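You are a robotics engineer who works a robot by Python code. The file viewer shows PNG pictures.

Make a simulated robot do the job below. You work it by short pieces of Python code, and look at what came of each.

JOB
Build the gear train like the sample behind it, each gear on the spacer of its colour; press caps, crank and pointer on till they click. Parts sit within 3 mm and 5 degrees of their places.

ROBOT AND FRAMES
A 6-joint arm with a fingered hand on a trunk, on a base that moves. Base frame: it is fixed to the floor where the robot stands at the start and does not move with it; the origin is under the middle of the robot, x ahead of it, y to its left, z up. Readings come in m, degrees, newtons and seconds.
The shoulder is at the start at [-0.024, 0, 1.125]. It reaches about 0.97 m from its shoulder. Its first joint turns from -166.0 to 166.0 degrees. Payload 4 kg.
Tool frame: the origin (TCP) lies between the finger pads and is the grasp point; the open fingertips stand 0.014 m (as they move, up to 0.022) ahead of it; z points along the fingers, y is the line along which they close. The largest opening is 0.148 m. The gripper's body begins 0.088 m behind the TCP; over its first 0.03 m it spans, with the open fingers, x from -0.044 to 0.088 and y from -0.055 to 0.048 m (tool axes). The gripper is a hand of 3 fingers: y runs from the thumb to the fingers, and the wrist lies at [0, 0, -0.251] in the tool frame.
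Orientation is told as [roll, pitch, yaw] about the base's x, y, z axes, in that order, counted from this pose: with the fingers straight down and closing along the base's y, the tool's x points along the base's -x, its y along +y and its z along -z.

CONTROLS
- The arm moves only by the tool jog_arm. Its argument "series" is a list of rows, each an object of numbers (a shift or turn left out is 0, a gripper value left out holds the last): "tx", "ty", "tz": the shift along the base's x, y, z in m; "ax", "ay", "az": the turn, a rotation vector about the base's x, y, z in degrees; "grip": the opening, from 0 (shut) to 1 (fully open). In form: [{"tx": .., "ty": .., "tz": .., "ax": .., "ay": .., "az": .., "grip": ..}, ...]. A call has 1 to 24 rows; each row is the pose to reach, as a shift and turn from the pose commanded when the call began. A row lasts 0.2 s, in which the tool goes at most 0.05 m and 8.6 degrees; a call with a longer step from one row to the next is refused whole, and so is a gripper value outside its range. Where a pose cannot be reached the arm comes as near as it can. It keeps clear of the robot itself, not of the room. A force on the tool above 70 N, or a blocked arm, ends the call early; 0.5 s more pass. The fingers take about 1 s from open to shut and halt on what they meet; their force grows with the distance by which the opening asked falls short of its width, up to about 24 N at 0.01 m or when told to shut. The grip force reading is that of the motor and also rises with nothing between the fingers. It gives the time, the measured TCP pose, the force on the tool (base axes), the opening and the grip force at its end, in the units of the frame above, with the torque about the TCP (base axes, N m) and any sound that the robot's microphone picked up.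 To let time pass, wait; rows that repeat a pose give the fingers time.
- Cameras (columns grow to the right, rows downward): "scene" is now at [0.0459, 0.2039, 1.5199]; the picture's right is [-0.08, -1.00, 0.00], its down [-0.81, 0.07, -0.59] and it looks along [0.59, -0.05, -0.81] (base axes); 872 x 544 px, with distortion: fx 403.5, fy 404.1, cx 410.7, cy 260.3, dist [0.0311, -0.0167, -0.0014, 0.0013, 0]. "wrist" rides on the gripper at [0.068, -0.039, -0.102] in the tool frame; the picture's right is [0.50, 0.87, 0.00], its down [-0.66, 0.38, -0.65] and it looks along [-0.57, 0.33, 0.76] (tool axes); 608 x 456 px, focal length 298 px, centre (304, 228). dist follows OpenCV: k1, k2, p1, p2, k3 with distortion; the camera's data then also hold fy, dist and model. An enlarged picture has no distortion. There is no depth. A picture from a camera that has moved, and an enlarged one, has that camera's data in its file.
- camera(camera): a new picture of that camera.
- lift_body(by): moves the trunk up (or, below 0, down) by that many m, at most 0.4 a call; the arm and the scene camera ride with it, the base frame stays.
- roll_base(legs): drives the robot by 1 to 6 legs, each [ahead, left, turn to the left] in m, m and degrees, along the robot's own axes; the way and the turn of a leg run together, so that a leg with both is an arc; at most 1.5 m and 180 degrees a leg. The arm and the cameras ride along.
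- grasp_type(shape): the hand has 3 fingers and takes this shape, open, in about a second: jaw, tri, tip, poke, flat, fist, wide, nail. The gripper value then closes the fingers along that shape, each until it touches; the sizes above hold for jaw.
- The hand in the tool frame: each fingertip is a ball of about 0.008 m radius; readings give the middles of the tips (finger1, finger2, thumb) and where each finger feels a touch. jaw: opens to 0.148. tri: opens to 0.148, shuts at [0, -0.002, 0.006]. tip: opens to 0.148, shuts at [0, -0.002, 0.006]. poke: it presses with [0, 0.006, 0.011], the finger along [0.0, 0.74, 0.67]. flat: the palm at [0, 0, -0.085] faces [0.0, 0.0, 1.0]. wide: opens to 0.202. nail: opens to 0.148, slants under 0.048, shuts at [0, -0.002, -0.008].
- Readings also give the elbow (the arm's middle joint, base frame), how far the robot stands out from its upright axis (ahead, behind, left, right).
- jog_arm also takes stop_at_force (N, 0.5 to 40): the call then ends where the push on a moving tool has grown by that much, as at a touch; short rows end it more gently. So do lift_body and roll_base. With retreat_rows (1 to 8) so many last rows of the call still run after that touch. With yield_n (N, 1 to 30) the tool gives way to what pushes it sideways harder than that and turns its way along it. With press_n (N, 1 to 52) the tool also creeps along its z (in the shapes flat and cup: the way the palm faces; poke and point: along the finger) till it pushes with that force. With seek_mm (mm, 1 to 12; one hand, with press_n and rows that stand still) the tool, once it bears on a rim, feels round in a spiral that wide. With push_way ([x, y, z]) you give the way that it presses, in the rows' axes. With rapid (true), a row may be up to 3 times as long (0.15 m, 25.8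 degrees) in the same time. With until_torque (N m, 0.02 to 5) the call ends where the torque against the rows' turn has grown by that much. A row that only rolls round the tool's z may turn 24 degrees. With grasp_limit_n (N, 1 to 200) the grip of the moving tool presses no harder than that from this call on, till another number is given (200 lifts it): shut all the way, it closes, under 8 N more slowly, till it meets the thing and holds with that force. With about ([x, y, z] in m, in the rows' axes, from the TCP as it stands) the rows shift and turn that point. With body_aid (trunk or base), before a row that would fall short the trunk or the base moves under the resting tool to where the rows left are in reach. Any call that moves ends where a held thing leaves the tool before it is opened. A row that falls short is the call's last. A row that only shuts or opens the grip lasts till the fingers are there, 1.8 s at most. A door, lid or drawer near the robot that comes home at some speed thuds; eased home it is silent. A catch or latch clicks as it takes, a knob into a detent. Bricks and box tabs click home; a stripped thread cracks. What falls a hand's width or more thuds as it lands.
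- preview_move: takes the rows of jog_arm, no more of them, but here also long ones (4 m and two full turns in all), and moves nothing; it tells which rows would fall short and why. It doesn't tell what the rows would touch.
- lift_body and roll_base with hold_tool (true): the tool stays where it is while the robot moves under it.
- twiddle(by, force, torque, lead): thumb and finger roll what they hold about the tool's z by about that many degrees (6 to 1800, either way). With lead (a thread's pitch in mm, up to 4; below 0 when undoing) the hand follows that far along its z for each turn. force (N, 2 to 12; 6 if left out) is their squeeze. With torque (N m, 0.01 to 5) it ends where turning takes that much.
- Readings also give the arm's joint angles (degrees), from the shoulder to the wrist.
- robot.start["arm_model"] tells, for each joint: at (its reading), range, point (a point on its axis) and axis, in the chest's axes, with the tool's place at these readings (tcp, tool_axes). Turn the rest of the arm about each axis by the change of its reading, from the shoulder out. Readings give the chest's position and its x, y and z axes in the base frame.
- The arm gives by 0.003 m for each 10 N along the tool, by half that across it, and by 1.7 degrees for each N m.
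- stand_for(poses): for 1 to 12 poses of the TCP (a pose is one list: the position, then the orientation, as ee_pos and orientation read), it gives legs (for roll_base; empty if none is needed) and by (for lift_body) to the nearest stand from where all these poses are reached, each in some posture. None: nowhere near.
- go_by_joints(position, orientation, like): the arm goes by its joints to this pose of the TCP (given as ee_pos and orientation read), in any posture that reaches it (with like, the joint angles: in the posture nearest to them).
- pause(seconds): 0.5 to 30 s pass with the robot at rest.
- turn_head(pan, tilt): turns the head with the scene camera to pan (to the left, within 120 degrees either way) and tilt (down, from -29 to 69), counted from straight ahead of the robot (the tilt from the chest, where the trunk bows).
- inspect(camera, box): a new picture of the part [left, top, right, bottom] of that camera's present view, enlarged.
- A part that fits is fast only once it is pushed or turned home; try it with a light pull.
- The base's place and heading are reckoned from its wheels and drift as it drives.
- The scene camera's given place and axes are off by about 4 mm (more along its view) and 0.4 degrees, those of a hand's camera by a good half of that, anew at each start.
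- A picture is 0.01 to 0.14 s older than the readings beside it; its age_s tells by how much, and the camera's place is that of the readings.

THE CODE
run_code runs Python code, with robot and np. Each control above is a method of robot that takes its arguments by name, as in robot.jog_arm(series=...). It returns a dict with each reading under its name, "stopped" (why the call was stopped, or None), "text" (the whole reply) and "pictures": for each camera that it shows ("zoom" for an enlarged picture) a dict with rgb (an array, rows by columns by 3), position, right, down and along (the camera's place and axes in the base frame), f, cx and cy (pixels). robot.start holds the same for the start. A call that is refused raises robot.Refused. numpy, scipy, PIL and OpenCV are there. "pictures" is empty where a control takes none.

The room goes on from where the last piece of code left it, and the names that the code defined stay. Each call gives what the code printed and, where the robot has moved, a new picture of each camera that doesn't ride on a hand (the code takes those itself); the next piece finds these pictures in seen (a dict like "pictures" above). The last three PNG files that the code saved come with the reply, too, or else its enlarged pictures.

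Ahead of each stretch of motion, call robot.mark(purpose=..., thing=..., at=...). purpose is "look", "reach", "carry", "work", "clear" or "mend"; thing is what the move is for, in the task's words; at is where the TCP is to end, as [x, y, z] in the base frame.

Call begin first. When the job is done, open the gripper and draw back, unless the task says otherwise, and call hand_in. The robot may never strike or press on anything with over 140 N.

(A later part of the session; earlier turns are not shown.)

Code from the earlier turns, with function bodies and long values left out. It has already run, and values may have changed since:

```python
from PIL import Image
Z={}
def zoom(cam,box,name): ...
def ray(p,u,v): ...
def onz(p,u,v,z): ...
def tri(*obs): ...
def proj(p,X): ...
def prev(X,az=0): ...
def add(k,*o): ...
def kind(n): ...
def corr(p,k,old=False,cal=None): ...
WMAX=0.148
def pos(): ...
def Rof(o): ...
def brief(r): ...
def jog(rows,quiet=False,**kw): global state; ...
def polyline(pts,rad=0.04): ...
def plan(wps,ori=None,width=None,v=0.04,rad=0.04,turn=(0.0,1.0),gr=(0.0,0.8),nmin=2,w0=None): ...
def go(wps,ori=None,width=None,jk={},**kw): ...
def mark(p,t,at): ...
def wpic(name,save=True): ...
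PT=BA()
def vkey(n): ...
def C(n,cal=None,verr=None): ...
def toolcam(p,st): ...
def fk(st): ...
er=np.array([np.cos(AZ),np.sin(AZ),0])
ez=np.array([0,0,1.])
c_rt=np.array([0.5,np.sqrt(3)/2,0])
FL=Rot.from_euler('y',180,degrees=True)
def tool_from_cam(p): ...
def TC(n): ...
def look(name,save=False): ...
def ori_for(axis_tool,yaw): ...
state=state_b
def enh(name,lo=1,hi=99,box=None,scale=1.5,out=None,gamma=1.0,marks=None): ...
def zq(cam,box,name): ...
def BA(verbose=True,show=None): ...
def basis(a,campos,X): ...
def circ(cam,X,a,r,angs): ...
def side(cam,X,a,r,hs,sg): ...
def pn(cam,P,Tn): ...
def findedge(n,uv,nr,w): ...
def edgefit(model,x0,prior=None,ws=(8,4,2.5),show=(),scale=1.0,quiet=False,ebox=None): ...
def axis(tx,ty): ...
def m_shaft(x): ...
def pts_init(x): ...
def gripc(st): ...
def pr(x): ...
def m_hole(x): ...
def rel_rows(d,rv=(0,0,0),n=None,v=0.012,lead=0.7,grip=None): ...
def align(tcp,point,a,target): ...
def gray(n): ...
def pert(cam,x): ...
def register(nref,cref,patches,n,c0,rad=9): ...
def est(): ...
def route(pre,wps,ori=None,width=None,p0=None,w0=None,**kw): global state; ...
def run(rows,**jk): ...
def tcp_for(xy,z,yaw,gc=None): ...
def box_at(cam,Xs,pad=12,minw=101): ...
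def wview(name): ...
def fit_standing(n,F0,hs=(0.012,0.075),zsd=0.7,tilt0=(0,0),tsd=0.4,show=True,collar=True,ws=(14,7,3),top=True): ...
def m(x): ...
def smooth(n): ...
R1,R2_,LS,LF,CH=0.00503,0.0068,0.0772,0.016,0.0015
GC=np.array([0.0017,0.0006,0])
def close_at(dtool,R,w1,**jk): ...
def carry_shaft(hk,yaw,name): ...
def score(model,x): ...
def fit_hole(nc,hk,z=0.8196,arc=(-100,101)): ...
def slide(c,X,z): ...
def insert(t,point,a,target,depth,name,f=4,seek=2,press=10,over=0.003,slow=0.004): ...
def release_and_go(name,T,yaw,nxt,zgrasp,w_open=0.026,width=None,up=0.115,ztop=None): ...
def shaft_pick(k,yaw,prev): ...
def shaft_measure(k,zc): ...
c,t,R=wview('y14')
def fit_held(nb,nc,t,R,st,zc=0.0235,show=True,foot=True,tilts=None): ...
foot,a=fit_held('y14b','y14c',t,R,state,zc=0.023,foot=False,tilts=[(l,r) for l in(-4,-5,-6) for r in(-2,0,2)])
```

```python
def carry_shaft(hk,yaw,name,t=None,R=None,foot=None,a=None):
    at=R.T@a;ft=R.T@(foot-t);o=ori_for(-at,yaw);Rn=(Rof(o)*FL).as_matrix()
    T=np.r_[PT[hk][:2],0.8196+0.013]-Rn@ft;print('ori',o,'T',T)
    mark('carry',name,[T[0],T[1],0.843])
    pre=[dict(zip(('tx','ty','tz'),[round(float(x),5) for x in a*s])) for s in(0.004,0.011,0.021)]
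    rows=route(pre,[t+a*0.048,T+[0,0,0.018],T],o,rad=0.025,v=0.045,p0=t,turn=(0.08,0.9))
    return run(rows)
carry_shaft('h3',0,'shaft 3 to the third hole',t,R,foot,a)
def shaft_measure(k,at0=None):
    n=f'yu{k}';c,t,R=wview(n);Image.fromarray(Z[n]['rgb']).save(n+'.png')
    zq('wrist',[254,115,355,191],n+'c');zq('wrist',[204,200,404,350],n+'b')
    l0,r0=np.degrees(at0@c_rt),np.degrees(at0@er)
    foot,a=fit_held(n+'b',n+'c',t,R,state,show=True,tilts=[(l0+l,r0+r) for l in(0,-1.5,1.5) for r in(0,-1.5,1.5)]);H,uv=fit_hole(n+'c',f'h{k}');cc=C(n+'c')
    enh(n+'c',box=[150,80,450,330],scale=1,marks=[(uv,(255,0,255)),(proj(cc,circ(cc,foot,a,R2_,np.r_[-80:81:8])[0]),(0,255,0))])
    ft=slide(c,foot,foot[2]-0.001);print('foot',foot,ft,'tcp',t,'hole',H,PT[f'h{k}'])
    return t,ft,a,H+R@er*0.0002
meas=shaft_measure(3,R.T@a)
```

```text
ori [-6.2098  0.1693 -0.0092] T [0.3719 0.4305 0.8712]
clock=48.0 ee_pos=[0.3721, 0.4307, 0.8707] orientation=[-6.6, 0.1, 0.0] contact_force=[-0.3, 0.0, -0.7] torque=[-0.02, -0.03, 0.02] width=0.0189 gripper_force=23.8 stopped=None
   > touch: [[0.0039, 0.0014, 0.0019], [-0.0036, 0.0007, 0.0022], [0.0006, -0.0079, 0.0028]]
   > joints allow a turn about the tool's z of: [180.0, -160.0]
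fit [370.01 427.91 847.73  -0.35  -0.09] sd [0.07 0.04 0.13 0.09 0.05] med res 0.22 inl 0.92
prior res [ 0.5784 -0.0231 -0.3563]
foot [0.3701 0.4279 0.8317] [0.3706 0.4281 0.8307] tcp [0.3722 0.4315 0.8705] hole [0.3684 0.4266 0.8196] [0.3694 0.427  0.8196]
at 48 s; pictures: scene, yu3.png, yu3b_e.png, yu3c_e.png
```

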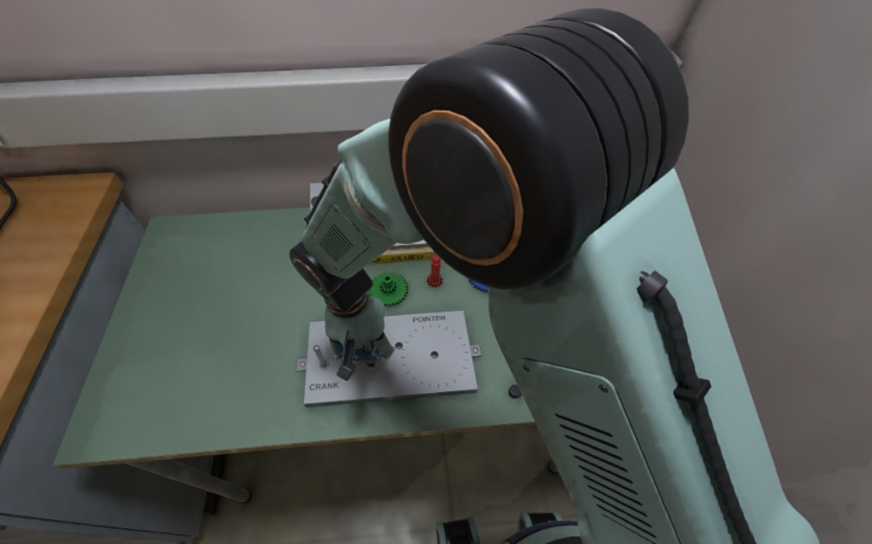

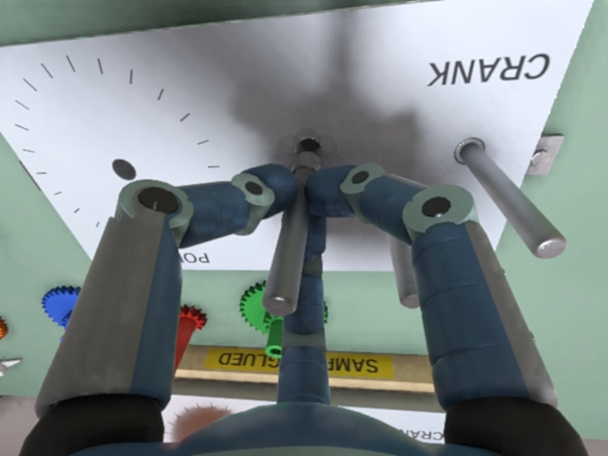

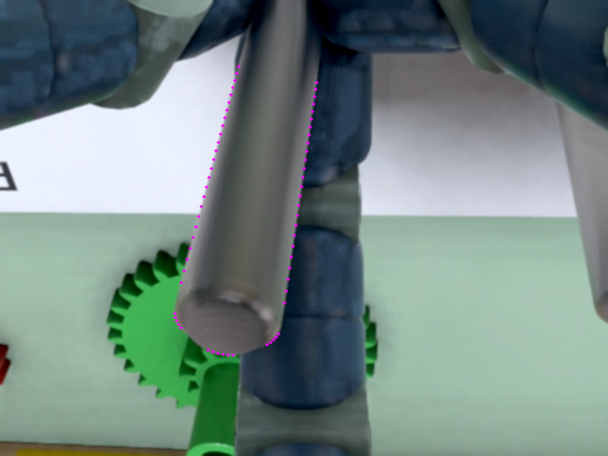

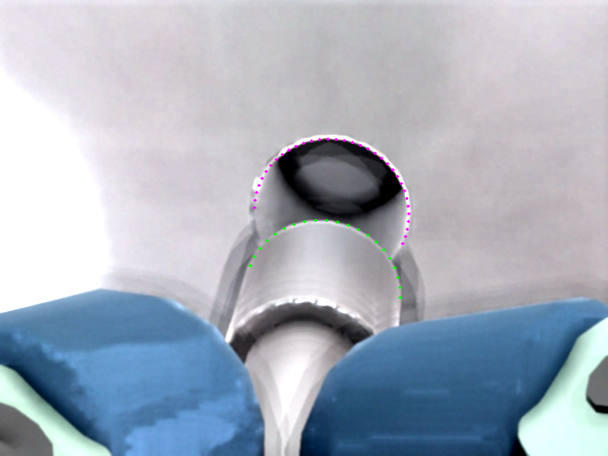

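```python
sunk=insert(*meas,0.016,'shaft 3 into the third hole')
wpic('y15');zq('wrist',[254,115,355,191],'y15c');enh('y15c',box=[150,100,450,330],scale=1)
```

```text
d [-0.0021 -0.0016 -0.0111] rv [-0.0921  0.3497  0.    ]
clock=50.9 ee_pos=[0.3703, 0.4288, 0.8436] orientation=[-6.6, 0.1, -0.1] contact_force=[-0.2, 1.4, 1.2] torque=[0.01, -0.03, -0.01] width=0.0189 gripper_force=23.6 stopped=stopped in row 9: the force on the tool changed by as much as was asked; the commanded pose now lies on the row's line, as far along as the tool got
   > touch: [[0.0037, 0.0005, 0.0023], [-0.0025, 0.0007, 0.0024], [0.0001, -0.0067, 0.0014]]
   > joints allow a turn about the tool's z of: [180.0, -160.0]
   > stopped in row 9: the force on the tool changed by as much as was asked; the commanded pose now lies on the row's line, as far along as the tool got
sunk 0.0164
at 51 s; pictures: scene, y15.png, y15c_e.png
```

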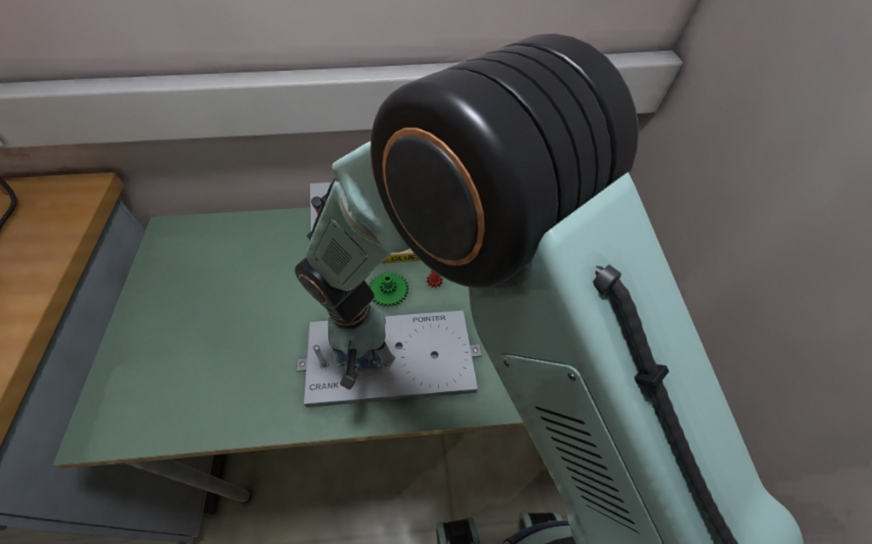

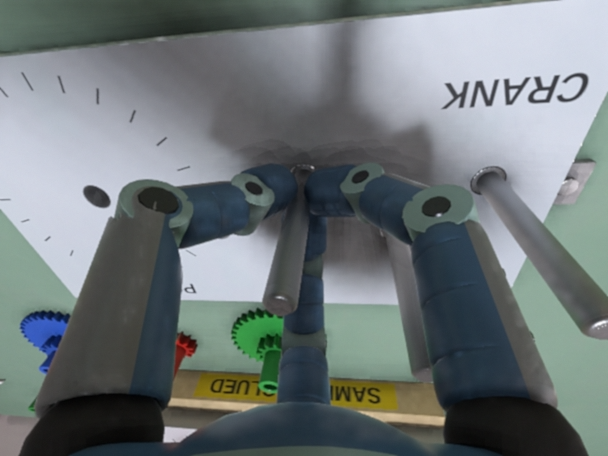

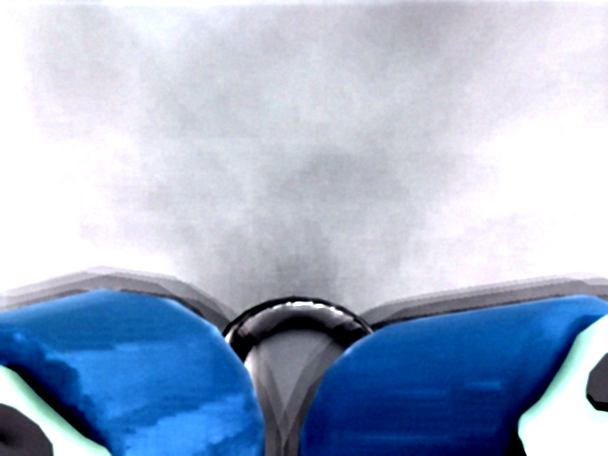

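```python
def close_at(dtool,R,w1=None,**jk):
    d=R@np.array([dtool[0],dtool[1],0]);row=dict(tx=round(float(d[0]),5),ty=round(float(d[1]),5))
    rows=[row,dict(row,grip=0.0)] if np.linalg.norm(d)>0.0006 else [dict(grip=0.0)]
    r=jog(rows,**jk);print(gripc(r));return r
def shaft_pick(k,yaw,prev):
    T=tcp_for(PT[f'sh{k}'][:2],0.925,yaw)
    release_and_go(prev,T,yaw,f'shaft {k}',0.845,w_open=0.028)
    n=f'ys{k}';c,t,R=wview(n);F0=np.r_[PT[f'sh{k}'][:2],0.8205]
    zq('wrist',box_at(c,[F0,F0+[0,0,0.08]],pad=18),n+'a');F,a=fit_standing(n+'a',F0,hs=(0.012,0.072),zsd=0.5,tsd=0.15,show=False)
    assert np.linalg.norm(F[:2]-F0[:2])<0.004
    d=tcp_for(F[:2],0.8445,yaw)-t;jog(rel_rows(d,v=0.022,lead=0.4))
    n=f'yt{k}';c,t,R=wview(n);F0=np.r_[F[:2],0.8205]
    zq('wrist',box_at(c,[F0,F0+[0,0,0.08]],pad=20),n+'a');F,a=fit_standing(n+'a',F0,hs=(0.025,0.073),collar=False,zsd=1.0,tsd=0.15,show=False)
    G=F+a*(0.839-F[2]);off=R.T@(G-t);print('offset',off[:2]-GC[:2],'collar below tcp',t[2]-F[2])
    assert np.linalg.norm(off[:2]-GC[:2])<0.003
    r=close_at(off[:2]-GC[:2],R);assert 0.008<gripc(r)[1]<0.0135 and r['gripper_force']>10
    n=f'yv{k}';c,t,R=wview(n);zq('wrist',[254,115,355,191],n+'c');zq('wrist',[204,200,404,350],n+'b')
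    foot,a=fit_held(n+'b',n+'c',t,R,state,zc=0.0235,foot=False,tilts=[(l,r) for l in(-6,-4,-2,0,2,4) for r in(-2,0,2)])
    return t,R,foot,a
t,R,foot,a=shaft_pick(4,-35,'shaft 3')
carry_shaft('h4',-35,'shaft 4 to the fourth hole',t,R,foot,a)
meas=shaft_measure(4,R.T@a)
```

```text
clock=52.2 ee_pos=[0.3701, 0.4287, 0.8434] orientation=[-6.6, 0.1, -0.1] contact_force=[-0.1, -0.5, 0.0] torque=[0.03, 0.02, -0.03] width=0.0278 gripper_force=0.0 stopped=None
   > mean force: [0.48, 0.26, 0.48]
   > joints allow a turn about the tool's z of: [180.0, -160.0]
clock=56.4 ee_pos=[0.6613, 0.0351, 0.9246] orientation=[-0.1, 0.3, -35.0] contact_force=[0.1, 0.6, -0.6] torque=[0.02, 0.01, 0.01] width=0.0277 gripper_force=0.0 stopped=None
   > joints allow a turn about the tool's z of: [230.0, -110.0]
fit [661.41  37.98 818.83   0.57  -0.03] sd [0.14 0.03 0.43 0.12 0.03] med res 0.23 inl 0.95
clock=57.7 ee_pos=[0.6626, 0.0368, 0.8445] orientation=[-0.1, 0.3, -35.0] contact_force=[0.6, 0.1, 0.1] torque=[0.01, 0.02, 0.0] width=0.0277 gripper_force=0.0 stopped=None
   > joints allow a turn about the tool's z of: [230.0, -110.0]
fit [661.33  38.24 820.92   0.01  -0.08] sd [0.29 0.06 0.16 0.15 0.06] med res 0.16 inl 0.96
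offset [ 0.0005 -0.0001] collar below tcp 0.0234525458932332
clock=59.4 ee_pos=[0.6626, 0.0367, 0.8446] orientation=[-0.1, 0.2, -35.0] contact_force=[0.5, -0.5, -0.2] torque=[0.0, -0.01, -0.02] width=0.005 gripper_force=25.0 stopped=None
   > mean force: [0.25, -0.06, 0.33]
   > touch: [[0.0066, 0.0041, 0.0053], [-0.0046, 0.0025, 0.0059], [-0.0001, -0.0042, 0.0048]]
   > joints allow a turn about the tool's z of: [230.0, -110.0]
(array([0.0014, 0.0016, 0.005 ]), np.float64(0.0099280676733047))
fit [660.32  38.56 822.05   1.79   1.54] sd [0.08 0.07 0.14 0.16 0.07] med res 0.18 inl 0.96
prior res [-0.0804  0.3863 -0.6529]
ori [  2.4443  -0.6056 -35.0129] T [0.426  0.3992 0.8711]
clock=63.2 ee_pos=[0.4262, 0.398, 0.873] orientation=[2.8, -0.5, -35.1] contact_force=[0.8, -0.4, -0.9] torque=[0.02, -0.01, 0.04] width=0.0051 gripper_force=24.0 stopped=None
   > touch: [[0.006, 0.0046, 0.0047], [-0.0043, 0.0035, 0.005], [0.0001, -0.0017, 0.0048]]
   > joints allow a turn about the tool's z of: [150.0, -190.0]
fit [424.79 401.66 850.08  -0.24  -0.28] sd [0.09 0.03 0.12 0.12 0.03] med res 0.29 inl 0.95
prior res [ 0.2317 -0.373  -0.8767]
foot [0.4249 0.4017 0.8341] [0.4255 0.4017 0.8331] tcp [0.4264 0.3985 0.8722] hole [0.424  0.403  0.8196] [0.4243 0.4019 0.8196]
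at 63 s; pictures: scene, yu4.png, yu4b_e.png, yu4c_e.png
```

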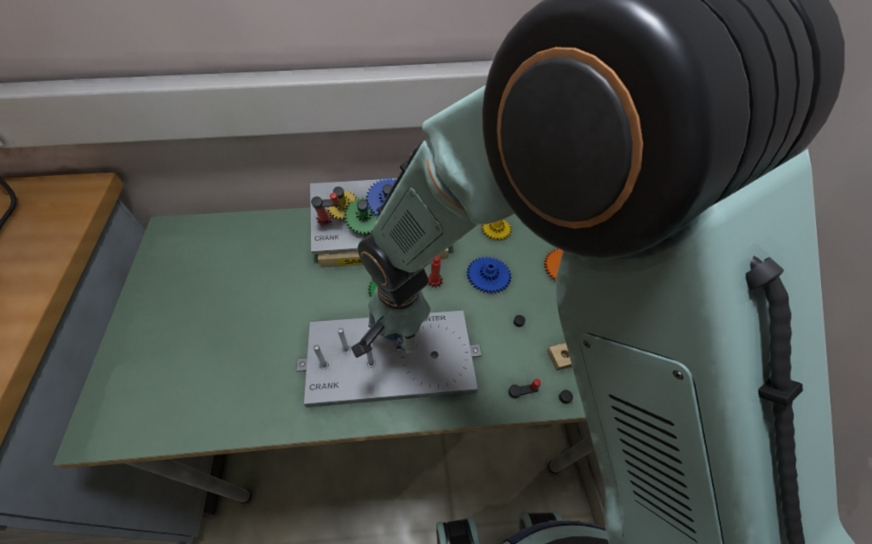

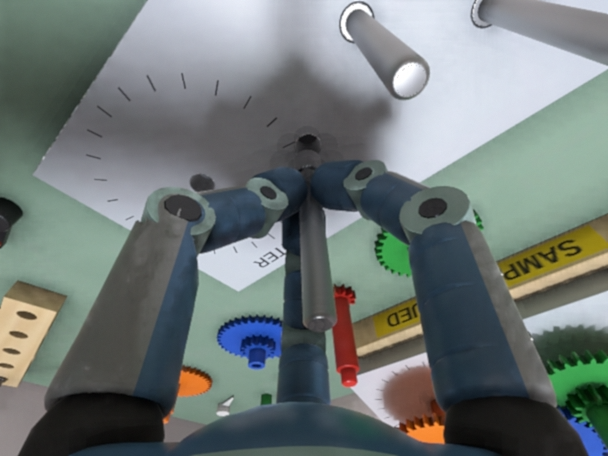

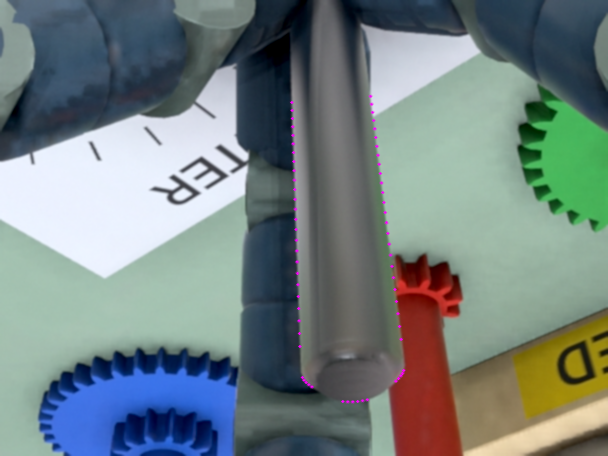

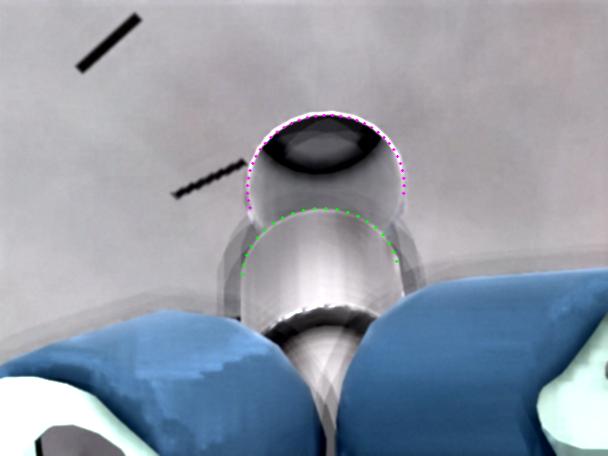

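```python
sunk=insert(*meas,0.016,'shaft 4 into the fourth hole')
assert sunk>0.014
t,R,foot,a=shaft_pick(5,-10,'shaft 4')
carry_shaft('h5',-5,'shaft 5 to the pointer hole',t,R,foot,a)
meas=shaft_measure(5,R.T@a)
```

```text
d [-0.0015  0.0015 -0.0135] rv [-0.2847  0.2448  0.    ]
clock=65.7 ee_pos=[0.4234, 0.4002, 0.8422] orientation=[2.3, -0.6, -35.3] contact_force=[0.1, -0.6, 1.0] torque=[0.01, -0.02, 0.0] width=0.0049 gripper_force=24.1 stopped=stopped in row 9: the force on the tool changed by as much as was asked; the commanded pose now lies on the row's line, as far along as the tool got
   > touch: [[0.0061, 0.0034, 0.0048], [-0.0047, 0.0033, 0.0049], [0.0004, -0.0031, 0.0046]]
   > joints allow a turn about the tool's z of: [150.0, -190.0]
   > stopped in row 9: the force on the tool changed by as much as was asked; the commanded pose now lies on the row's line, as far along as the tool got
sunk 0.0167
clock=67.0 ee_pos=[0.423, 0.4002, 0.843] orientation=[2.3, -0.6, -35.3] contact_force=[-0.3, 0.1, -0.1] torque=[0.0, -0.01, -0.01] width=0.0312 gripper_force=0.1 stopped=None
   > mean force: [0.46, -0.6, 0.23]
   > joints allow a turn about the tool's z of: [150.0, -190.0]
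clock=71.1 ee_pos=[0.6959, 0.0034, 0.9242] orientation=[0.4, 0.1, -9.8] contact_force=[-0.2, 0.1, -0.1] torque=[0.01, 0.02, -0.02] width=0.0309 gripper_force=0.0 stopped=None
   > joints allow a turn about the tool's z of: [260.0, -80.0]
Traceback (most recent call last):
  File "code51", line 9, in shaft_pick
    zq('wrist',box_at(c,[F0,F0+[0,0,0.08]],pad=18),n+'a');F,a=fit_standing(n+'a',F0,hs=(0.012,0.072),zsd=0.5,tsd=0.15,show=False)
                                                              ~~~~~~~~~~~~^^^^^^^^^^^^^^^^^^^^^^^^^^^^^^^^^^^^^^^^^^^^^^^^^^^^^^^
  File "code40", line 21, in fit_standing
    x=edgefit(m,x0,prior=lambda x:np.r_[(x[2]-x0[2])/zsd,(x[3:]-tilt0)/tsd,(x[:2]-x0[:2])/3],ws=ws,show=[n] if show else [])
  File "code31", line 40, in edgefit
    s=least_squares(f,x,loss='cauchy',diff_step=None,x_scale=1.0);x=s.x
  File "code31", line 37, in f
    res.append((np.sum((np.atleast_2d(proj(cam,P))-E)*nr,1)*ok)/0.7)
                        ~~~~~~~~~~~~~~~~~~~~~~~~~~^~
ValueError: operands could not be broadcast together with shapes (12,2) (21,2)
at 71 s; pictures: scene, 205_zoom.png
```

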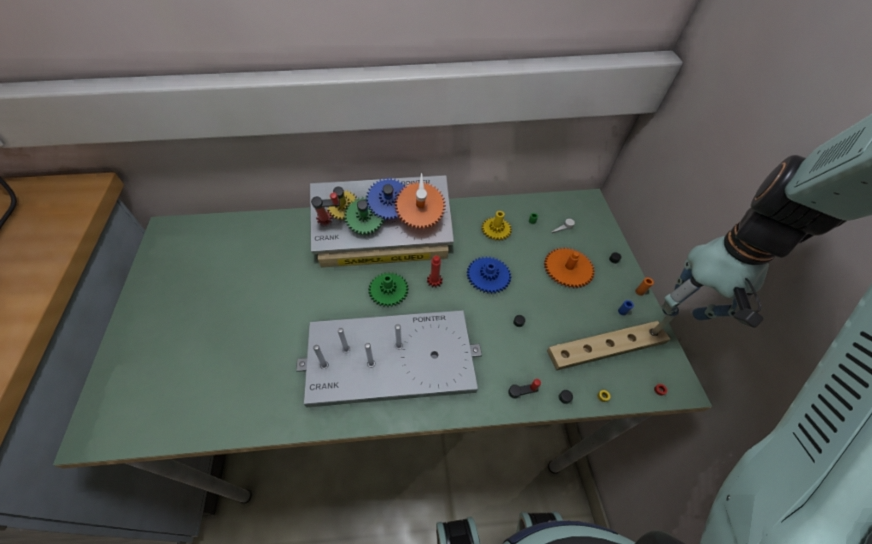

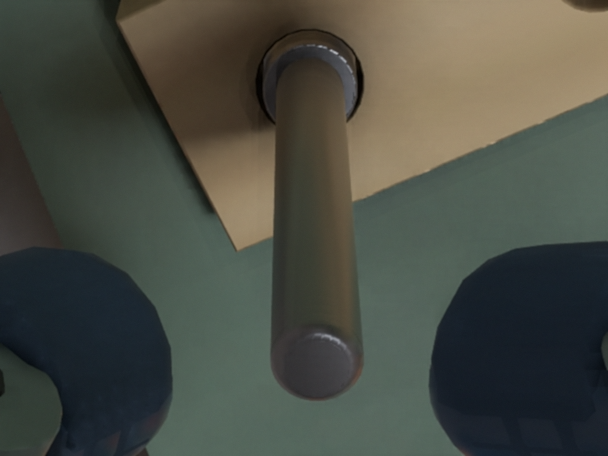

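```python
def fit_standing(n,F0,hs=(0.012,0.075),zsd=0.7,tilt0=(0,0),tsd=0.4,show=True,collar=True,ws=(14,7,3),top=True,sides=(1,-1)):
    cam=C(n);low=(cam['position'][2]-F0[2]-LS)<np.linalg.norm((cam['position']-F0)[:2])
    def m(x):
        F=x[:3]/1000;a=axis(x[3],x[4])
        out=[(n,cam,*side(cam,F,a,R1,np.linspace(*hs,25),s)) for s in sides]
        if top: out+=[(n,cam,*circ(cam,F+a*(LS-CH),a,R1,np.r_[100:135:6,231:262:6])),(n,cam,*circ(cam,F+a*LS,a,R1-CH,np.r_[165:196:6]))] if low else [(n,cam,*circ(cam,F+a*(LS-CH),a,R1,np.r_[100:261:8]))]
        if collar: out+=[(n,cam,*circ(cam,F,a,R2_,np.r_[-70:71:10]))]
        return out
    x0=np.r_[np.array(F0)*1000,tilt0];pr=lambda x:np.r_[(x[2]-x0[2])/zsd,(x[3:]-tilt0)/tsd,(x[:2]-x0[:2])/3]
    cand=[x0+[dx,dy,0,0,0] for dx in np.arange(-4,4.1,0.5) for dy in np.arange(-4,4.1,0.5)];x=max(cand,key=lambda x:score(m,x))
    x=edgefit(m,x,prior=pr,ws=(5,3),show=[n] if show else [])
    return x[:3]/1000,axis(x[3],x[4])
zq('scene',[295,300,450,397],'t20a')
k=5;yaw=-10
n=f'ys{k}';c,t,R=wview(n);F0=np.r_[PT[f'sh{k}'][:2],0.8205]
zq('wrist',box_at(c,[F0,F0+[0,0,0.08]],pad=18),n+'a');F,a=fit_standing(n+'a',F0,hs=(0.012,0.072),zsd=0.5,tsd=0.15,show=False)
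assert np.linalg.norm(F[:2]-F0[:2])<0.004
d=tcp_for(F[:2],0.8445,yaw)-t;jog(rel_rows(d,v=0.022,lead=0.4))
n=f'yt{k}';c,t,R=wview(n);F0=np.r_[F[:2],0.8205]
zq('wrist',box_at(c,[F0,F0+[0,0,0.08]],pad=20),n+'a');F,a=fit_standing(n+'a',F0,hs=(0.025,0.073),collar=False,zsd=1.0,tsd=0.15,show=False)
G=F+a*(0.839-F[2]);off=R.T@(G-t);print('offset',off[:2]-GC[:2],'collar below tcp',t[2]-F[2])
assert np.linalg.norm(off[:2]-GC[:2])<0.003
r=close_at(off[:2]-GC[:2],R);assert 0.008<gripc(r)[1]<0.0135 and r['gripper_force']>10
n=f'yv{k}';c,t,R=wview(n);zq('wrist',[254,115,355,191],n+'c');zq('wrist',[204,200,404,350],n+'b')
foot,a=fit_held(n+'b',n+'c',t,R,state,zc=0.0235,foot=False,tilts=[(l,r) for l in(-6,-4,-2,0,2,4) for r in(-2,0,2)])
carry_shaft('h5',-5,'shaft 5 to the pointer hole',t,R,foot,a)
meas=shaft_measure(5,R.T@a)
```

```text
fit [693.71   5.48 819.58   0.44   0.2 ] sd [0.13 0.06 0.4  0.11 0.06] med res 0.2 inl 0.96
clock=72.6 ee_pos=[0.6948, 0.0028, 0.8448] orientation=[0.3, 0.0, -9.8] contact_force=[-0.5, 0.9, -0.2] torque=[0.03, 0.02, 0.01] width=0.0309 gripper_force=0.1 stopped=None
   > joints allow a turn about the tool's z of: [260.0, -80.0]
fit [693.68   4.74 821.31   0.     0.01] sd [0.28 0.12 0.15 0.14 0.08] med res 0.16 inl 0.95
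offset [0.0002 0.0001] collar below tcp 0.023149598557975937
clock=74.4 ee_pos=[0.6948, 0.0036, 0.8442] orientation=[0.4, 0.0, -9.8] contact_force=[-0.1, 0.6, 0.3] torque=[-0.01, -0.01, 0.01] width=0.0075 gripper_force=24.1 stopped=None
   > mean force: [0.02, -0.1, 0.16]
   > touch: [[0.0063, 0.0029, 0.0046], [-0.0028, 0.002, 0.005], [0.0004, -0.0043, 0.0045]]
   > joints allow a turn about the tool's z of: [260.0, -80.0]
(array([0.0009, 0.0016, 0.0044]), np.float64(0.009467241937300953))
code31:14: RuntimeWarning: invalid value encountered in sqrt
  a,e1,e2,D=basis(a,cam['position'],X);c=r/D;s=np.sqrt(1-c*c)
fit [691.27   4.28 822.     1.25   1.77] sd [0.06 0.06 0.11 0.12 0.08] med res 0.14 inl 0.96
prior res [ 0.8664 -0.4822 -1.2594]
ori [ 2.2563 -1.2109 -5.0238] T [0.4457 0.336  0.8703]
clock=78.0 ee_pos=[0.4438, 0.3353, 0.8717] orientation=[1.8, -1.3, -5.0] contact_force=[0.6, -0.1, -0.6] torque=[0.0, -0.02, 0.02] width=0.0076 gripper_force=24.6 stopped=None
   > touch: [[0.0061, 0.0042, 0.0058], [-0.0036, 0.0022, 0.0054], [0.001, -0.0038, 0.0044]]
   > joints allow a turn about the tool's z of: [190.0, -150.0]
fit [443.22 336.72 845.77  -1.72   0.38] sd [0.09 0.06 0.14 0.1  0.07] med res 0.45 inl 0.78
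prior res [-1.2147  1.4558  1.3556]
foot [0.4437 0.3366 0.8298] [0.4442 0.3369 0.8288] tcp [0.4445 0.3351 0.8713] hole [0.4416 0.3365 0.8196] [0.4423 0.3366 0.8196]
at 78 s; pictures: scene, yu5.png, yu5b_e.png, yu5c_e.png
```

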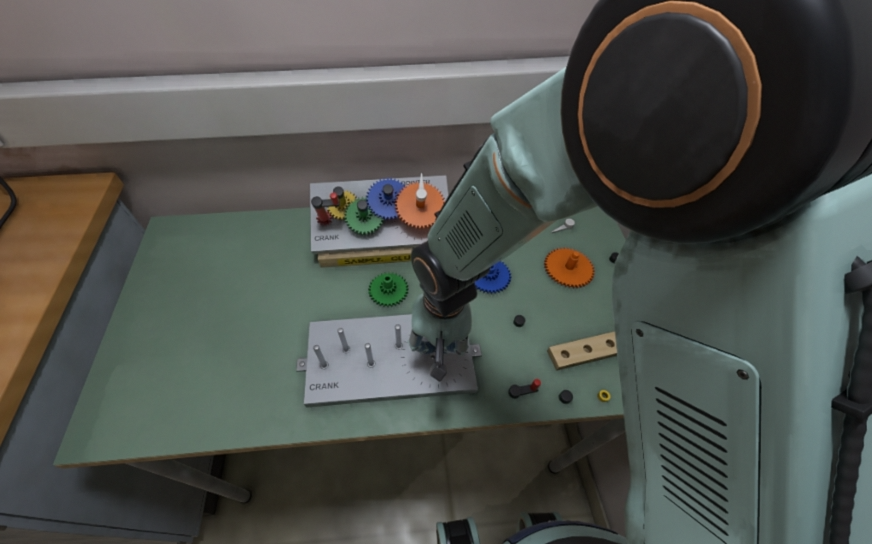

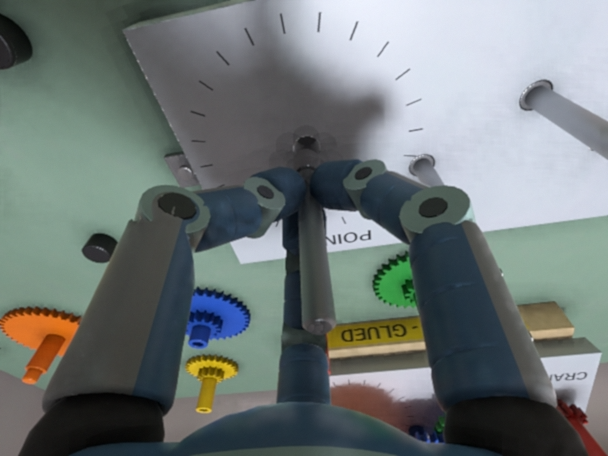

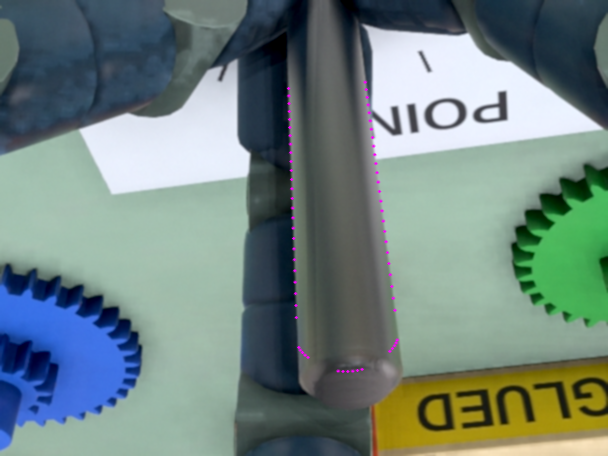

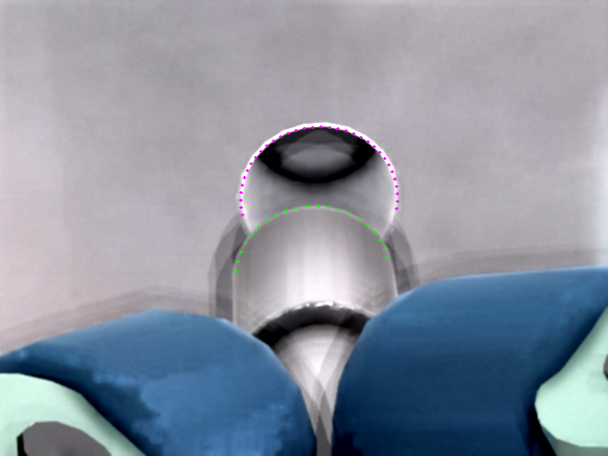

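```python
t,R=tool_from_cam(C('yu5'));c=C('yu5')
foot,a=fit_held('yu5b','yu5c',t,R,state,zc=0.0218,tilts=[(l,r) for l in(1.5,2.2) for r in(-2.5,-1.7,-1)])
ft=slide(c,foot,foot[2]-0.001);print(foot,ft,t[2]-foot[2],meas[3])
```

```text
fit [441.53 335.79 849.86  -0.43   1.19] sd [0.08 0.05 0.12 0.11 0.07] med res 0.29 inl 0.86
prior res [-0.1029  0.6426 -0.2914]
[0.4417 0.3355 0.8339] [0.4422 0.3357 0.8329] 0.0374421751817684 [0.4414 0.3364 0.8196]
at 78 s; pictures: yu5b_e.png
```

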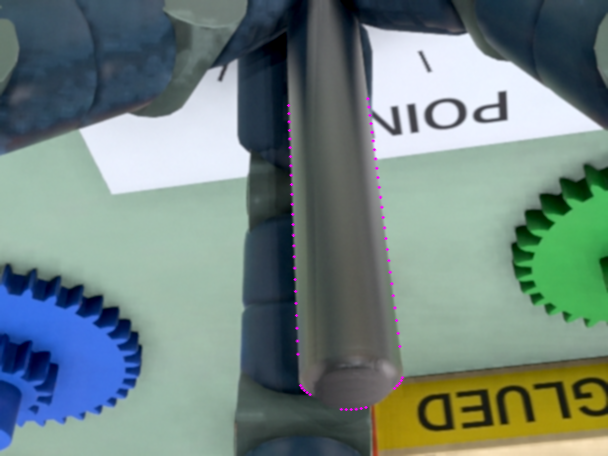

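```python
ft=slide(c,foot,t[2]-0.0387)
sunk=insert(t,ft,a,meas[3],0.016,'shaft 5 into the pointer hole')
wpic('y21')
def fit_ring(views,X0,ro,ri,h,free=True,show=(),zt=0.802):
    """upright tube with top centre X; views: list of picture names"""
    cams={n:C(n) for n in views}
    def m(x):
        X=x[:3]/1000;out=[]
        for n,cam in cams.items():
            out+=[(n,cam,*circ(cam,X,ez,x[3]/1000,np.r_[100:261:10])),(n,cam,*circ(cam,X-[0,0,x[5]/1000],ez,x[3]/1000,np.r_[-70:71:10]))]
            if ri: out+=[(n,cam,*circ(cam,X,ez,x[4]/1000,np.r_[0:360:15]))]
            if h>0.012: out+=[(n,cam,*side(cam,X,ez,x[3]/1000,-np.linspace(0.1,0.9,10)*x[5]/1000,s)) for s in(1,-1)]
        return out
    x0=np.r_[np.array(X0),ro,ri or 0,h]*1000
    return edgefit(m,x0,prior=lambda x:(x-x0)/3,ws=(6,4,2.5),show=show)
print('yel');fit_ring(['y2c','y1b','tC','sA'],PT['sp_yel'],0.0095,0.0054,0.007,show=['y2c'])
print('red');fit_ring(['y1b','tC','sA'],PT['sp_red'],0.0095,0.0054,0.007)
print('grn');fit_ring(['tD','sC','xD','y1c'],PT['sp_grn'],0.0095,0.0054,0.018)
print('blu');fit_ring(['tD','sB','xA','y1c'],PT['sp_blu'],0.0095,0.0054,0.028,show=['xA'])
print('org');fit_ring(['tD','sB','y1c'],PT['sp_org'],0.0095,0.0054,0.038)
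for k,v in dict(capA=['sA','tC','xB'],capB=['sD','tB'],capC=['sB','tD','xD','y1c']).items(): print(k);fit_ring(v,PT[k],0.0105,None,0.0115)
```

```text
d [-0.0006 -0.0002 -0.0131] rv [ 1.1932  0.4269 -0.    ]
clock=80.5 ee_pos=[0.445, 0.3357, 0.8426] orientation=[3.0, -0.6, -4.9] contact_force=[-0.1, -0.1, 0.2] torque=[0.0, 0.05, -0.01] width=0.0076 gripper_force=23.8 stopped=stopped in row 9: the force on the tool changed by as much as was asked; the commanded pose now lies on the row's line, as far along as the tool got
   > touch: [[0.0052, 0.0037, 0.0047], [-0.0029, 0.003, 0.0045], [0.001, -0.0029, 0.004]]
   > joints allow a turn about the tool's z of: [200.0, -150.0]
   > stopped in row 9: the force on the tool changed by as much as was asked; the commanded pose now lies on the row's line, as far along as the tool got
sunk 0.0163
yel
fit [532.3   49.08 809.49   8.85   5.47  10.66] sd [0.03 0.04 0.1  0.02 0.02 0.14] med res 0.31 inl 0.97
red
fit [594.28 -32.9  808.88   8.72   5.41   9.56] sd [0.09 0.08 0.17 0.05 0.04 0.16] med res 0.29 inl 0.99
grn
fit [861.2  301.63 819.53   8.74   5.23  20.18] sd [0.15 0.06 0.13 0.05 0.06 0.15] med res 0.34 inl 1.0
blu
fit [721.64  61.06 830.3    8.82   5.35  30.02] sd [0.09 0.03 0.12 0.03 0.04 0.16] med res 0.29 inl 0.98
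org
fit [785.61  42.35 840.84   8.79   5.28  40.04] sd [0.27 0.07 0.23 0.04 0.05 0.15] med res 0.27 inl 1.0
capA
fit [496.99 105.07 811.44  10.74   0.    11.84] sd [0.08 0.06 0.26 0.09 3.   0.45] med res 0.32 inl 0.87
capB
fit [593.54 229.26 813.7   10.33   0.    13.24] sd [0.42 0.06 0.64 0.11 3.   0.43] med res 0.05 inl 1.0
capC
fit [843.54 108.36 813.4   10.16   0.    13.57] sd [0.24 0.06 0.29 0.11 3.   0.32] med res 0.28 inl 0.99
at 81 s; pictures: scene, y21.png, y2c_e.png, xA_e.png
```

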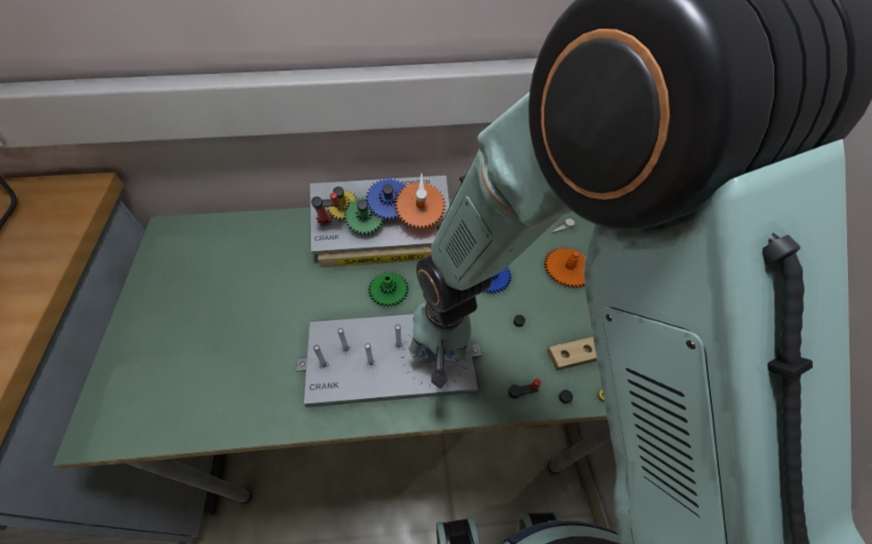

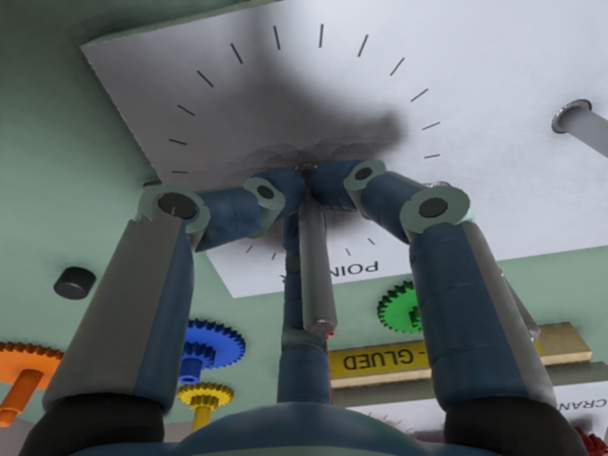

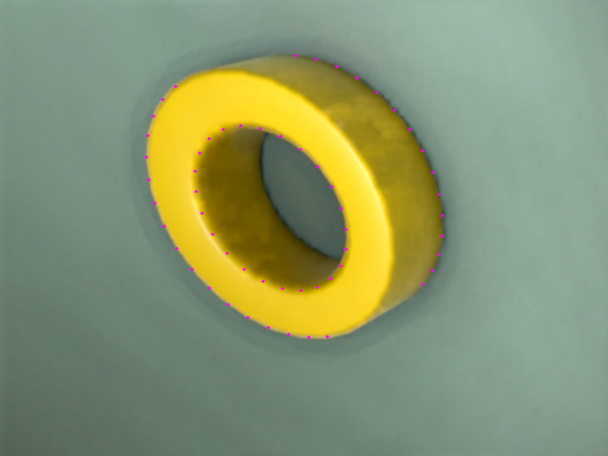

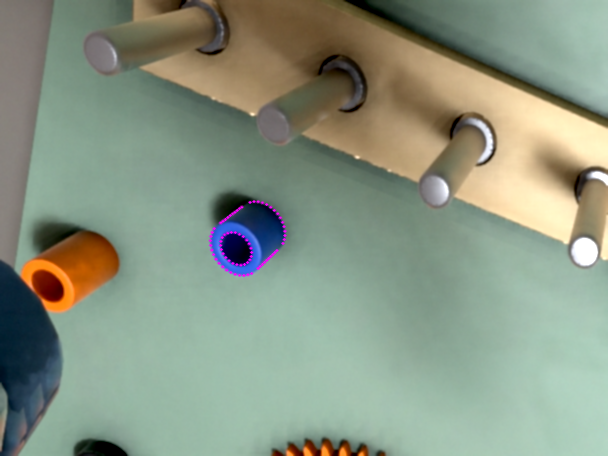

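```python
ZT=0.7998;ZP=0.8196
SP=dict(red=([0.5943,-0.0329],0.010,'h1',5),yellow=([0.5323,0.0491],0.010,'h2',-45),green=([0.8612,0.3016],0.020,'h3',3),blue=([0.7216,0.0611],0.030,'h4',-49),orange=([0.7856,0.0424],0.040,'h5',10))
RO,RI=0.0088,0.0054
def locate_ring(name,xy,h,ro=RO,ri=RI,z0=None,show=True,rng=4):
    z0=ZT if z0 is None else z0
    c,t,R=wview(name);X0=np.r_[xy,z0+h];n=name+'a';zq('wrist',box_at(c,[X0,X0-[0,0,h]],pad=30),n);cam=C(n)
    def m(x):
        X=x[:3]/1000
        out=[(n,cam,*circ(cam,X,ez,ro,np.r_[110:251:10])),(n,cam,*circ(cam,X-[0,0,h],ez,ro,np.r_[-70:71:10]))]
        if ri: out+=[(n,cam,*circ(cam,X,ez,ri,np.r_[0:360:15]))]
        out+=[(n,cam,*side(cam,X,ez,ro,-np.linspace(0.1,0.9,8)*h,s)) for s in(1,-1)]
        return out
    x0=X0*1000;x=max([x0+[dx,dy,0] for dx in np.arange(-rng,rng+.1,0.4) for dy in np.arange(-rng,rng+.1,0.4)],key=lambda x:score(m,x))
    x=edgefit(m,x,prior=lambda x:[(x[2]-x0[2])/0.3],ws=(6,4,2.5),show=[n] if show else [])
    print('seen',x,'map',x0,'tool',t);return x/1000,t,R
xy,h,hk,yaw=SP['red']
T=tcp_for(xy,0.850,yaw)
release_and_go('shaft 5',T,yaw,'red spacer',0.8145,w_open=0.030,ztop=0.93)
X,t,R=locate_ring('yr1',xy,h);Image.fromarray(Z['yr1']['rgb']).save('yr1.png')
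zq('scene',[295,300,450,397],'t21a');enh('t21a',scale=1)
```

```text
clock=81.7 ee_pos=[0.445, 0.3357, 0.8426] orientation=[3.0, -0.6, -4.9] contact_force=[0.1, 0.0, 0.0] torque=[-0.02, 0.0, -0.01] width=0.0314 gripper_force=0.1 stopped=None
   > mean force: [-0.11, 0.16, 0.48]
   > joints allow a turn about the tool's z of: [200.0, -150.0]
clock=85.7 ee_pos=[0.5951, -0.0332, 0.8488] orientation=[0.1, 0.0, 4.9] contact_force=[-0.1, 0.3, -0.6] torque=[0.02, 0.0, 0.01] width=0.0314 gripper_force=0.0 stopped=None
   > joints allow a turn about the tool's z of: [290.0, -50.0]
fit [594.42 -32.92 808.67] sd [0.13 0.09 0.27] med res 0.94 inl 0.63
seen [594.4198 -32.9229 808.6682] map [594.3 -32.9 809.8] tool [ 0.5958 -0.034   0.8488]
at 86 s; pictures: scene, yr1a_e.png, yr1.png, t21a_e.png
```

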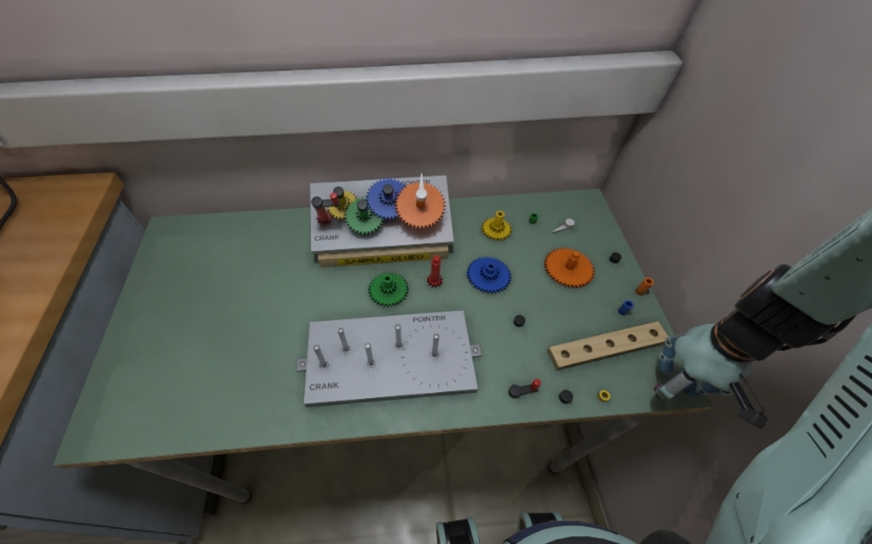

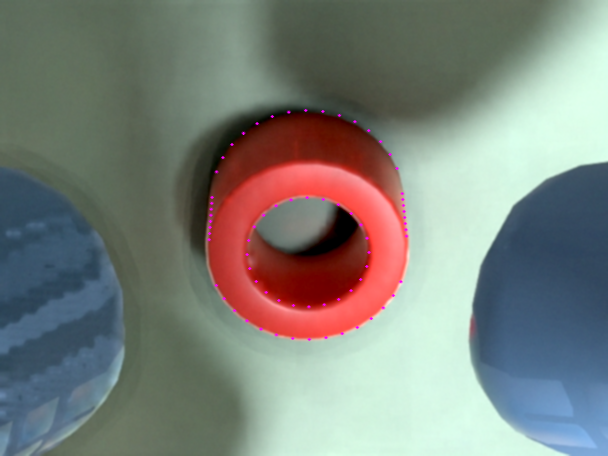

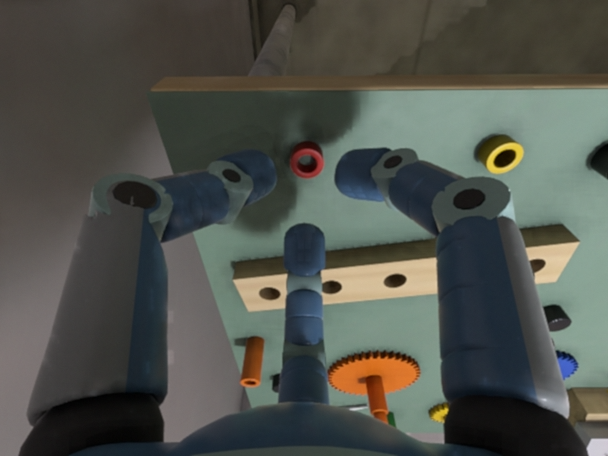

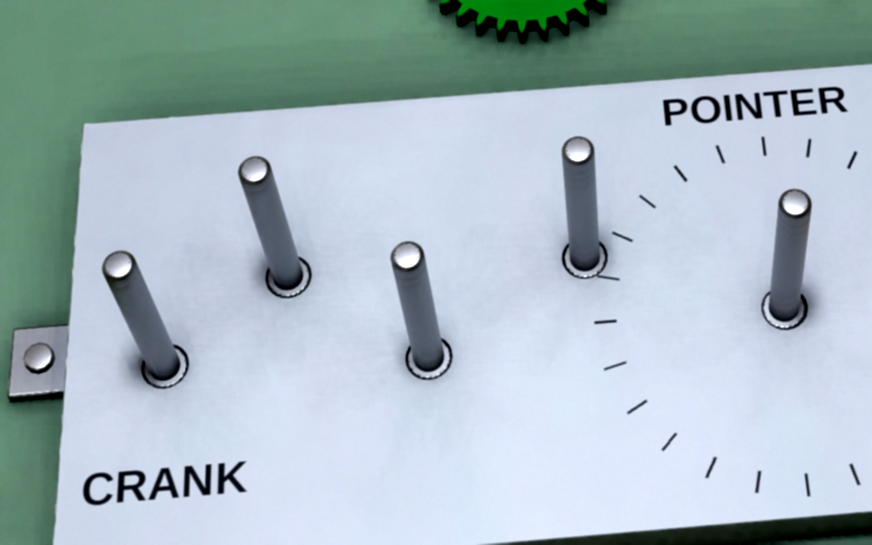

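```python
GC2=np.array([0.0015,-0.0003,0])
def down_to_touch(t,xy,yaw,zc,f=2.0):
    d=tcp_for(xy,zc,yaw,GC2)-t;h=-d[2]
    zs=[h*0.3,h*0.65,h-0.004];fr=[0.6,1,1]
    rows=[dict(tx=round(d[0]*k,5),ty=round(d[1]*k,5),tz=round(-z,5)) for z,k in zip(zs,fr)]
    jog(rows,quiet=True)
    return jog([dict(tz=-0.002),dict(tz=-0.004),dict(tz=-0.006),dict(tz=-0.008)],stop_at_force=f)
r=down_to_touch(t,X[:2],yaw,ZT+0.014);print(est(),r['fingertips'])
X2,t,R=locate_ring('yr2',X[:2],h);print('offset',R.T@(X2-t)-GC2)
```

```text
clock=87.9 ee_pos=[0.5958, -0.0327, 0.8171] orientation=[0.1, -0.1, 4.9] contact_force=[-0.2, 0.6, 2.4] torque=[0.05, 0.02, 0.0] width=0.0293 gripper_force=0.0 stopped=stopped in row 4: the force on the tool changed by as much as was asked; the commanded pose now lies on the row's line, as far along as the tool got
   > touch: [[0.019, 0.0097, 0.0155], [-0.019, 0.0105, 0.0149], -]
   > joints allow a turn about the tool's z of: [290.0, -50.0]
   > stopped in row 4: the force on the tool changed by as much as was asked; the commanded pose now lies on the row's line, as far along as the tool got
[ 0.5958 -0.0324  0.8157] [[0.0194, 0.0129, 0.0061], [-0.0203, 0.0114, 0.007], [0.0001, -0.0231, 0.0062]]
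fit [594.88 -32.58 809.82] sd [0.09 0.07 0.15] med res 0.89 inl 0.72
seen [594.8822 -32.5754 809.8163] map [594.4198 -32.9229 809.8   ] tool [ 0.5958 -0.0324  0.8157]
offset [-0.0005  0.0002  0.0059]
at 88 s; pictures: scene, yr2a_e.png
```

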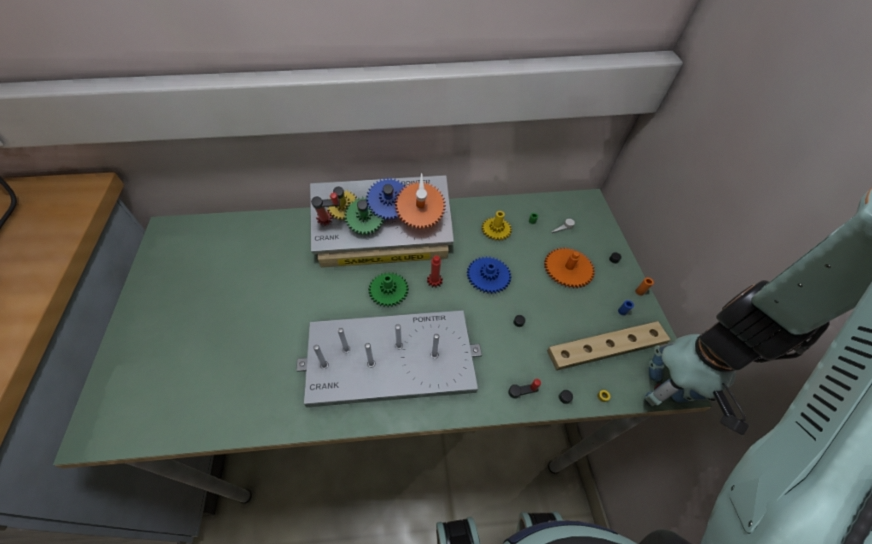

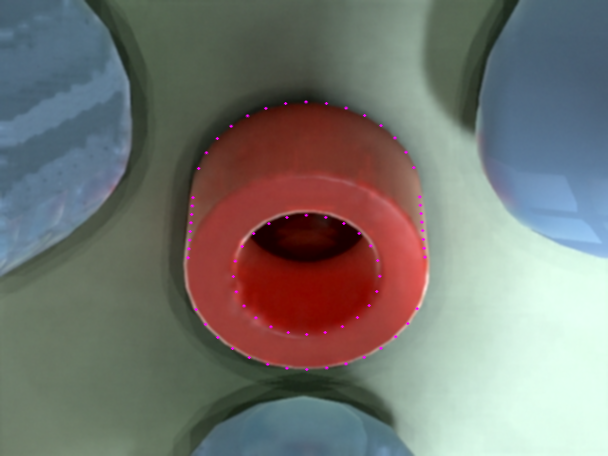

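```python
r=jog([dict(grip=0.0)],grasp_limit_n=7);print(gripc(r),r['fingertips'])
c,t,R=wview('yr3');zoom('wrist',[254,150,355,226],'yr3a');
```

```text
clock=89.0 ee_pos=[0.5957, -0.033, 0.8166] orientation=[0.1, 0.0, 4.9] contact_force=[-0.6, -0.7, 0.8] torque=[-0.02, -0.01, 0.0] width=0.014 gripper_force=6.5 stopped=None
   > mean force: [-0.07, 0.29, 2.72]
   > touch: [[0.0079, 0.0039, 0.0068], [-0.0071, 0.0043, 0.0061], [0.0013, -0.0092, 0.0058]]
   > joints allow a turn about the tool's z of: [290.0, -50.0]
(array([ 0.0002, -0.0002,  0.0063]), np.float64(0.014391535763173086)) [[0.0119, 0.0082, 0.0065], [-0.0124, 0.0067, 0.0058], [-0.0001, -0.0146, 0.0067]]
at 89 s; pictures: scene, yr3a.png
```

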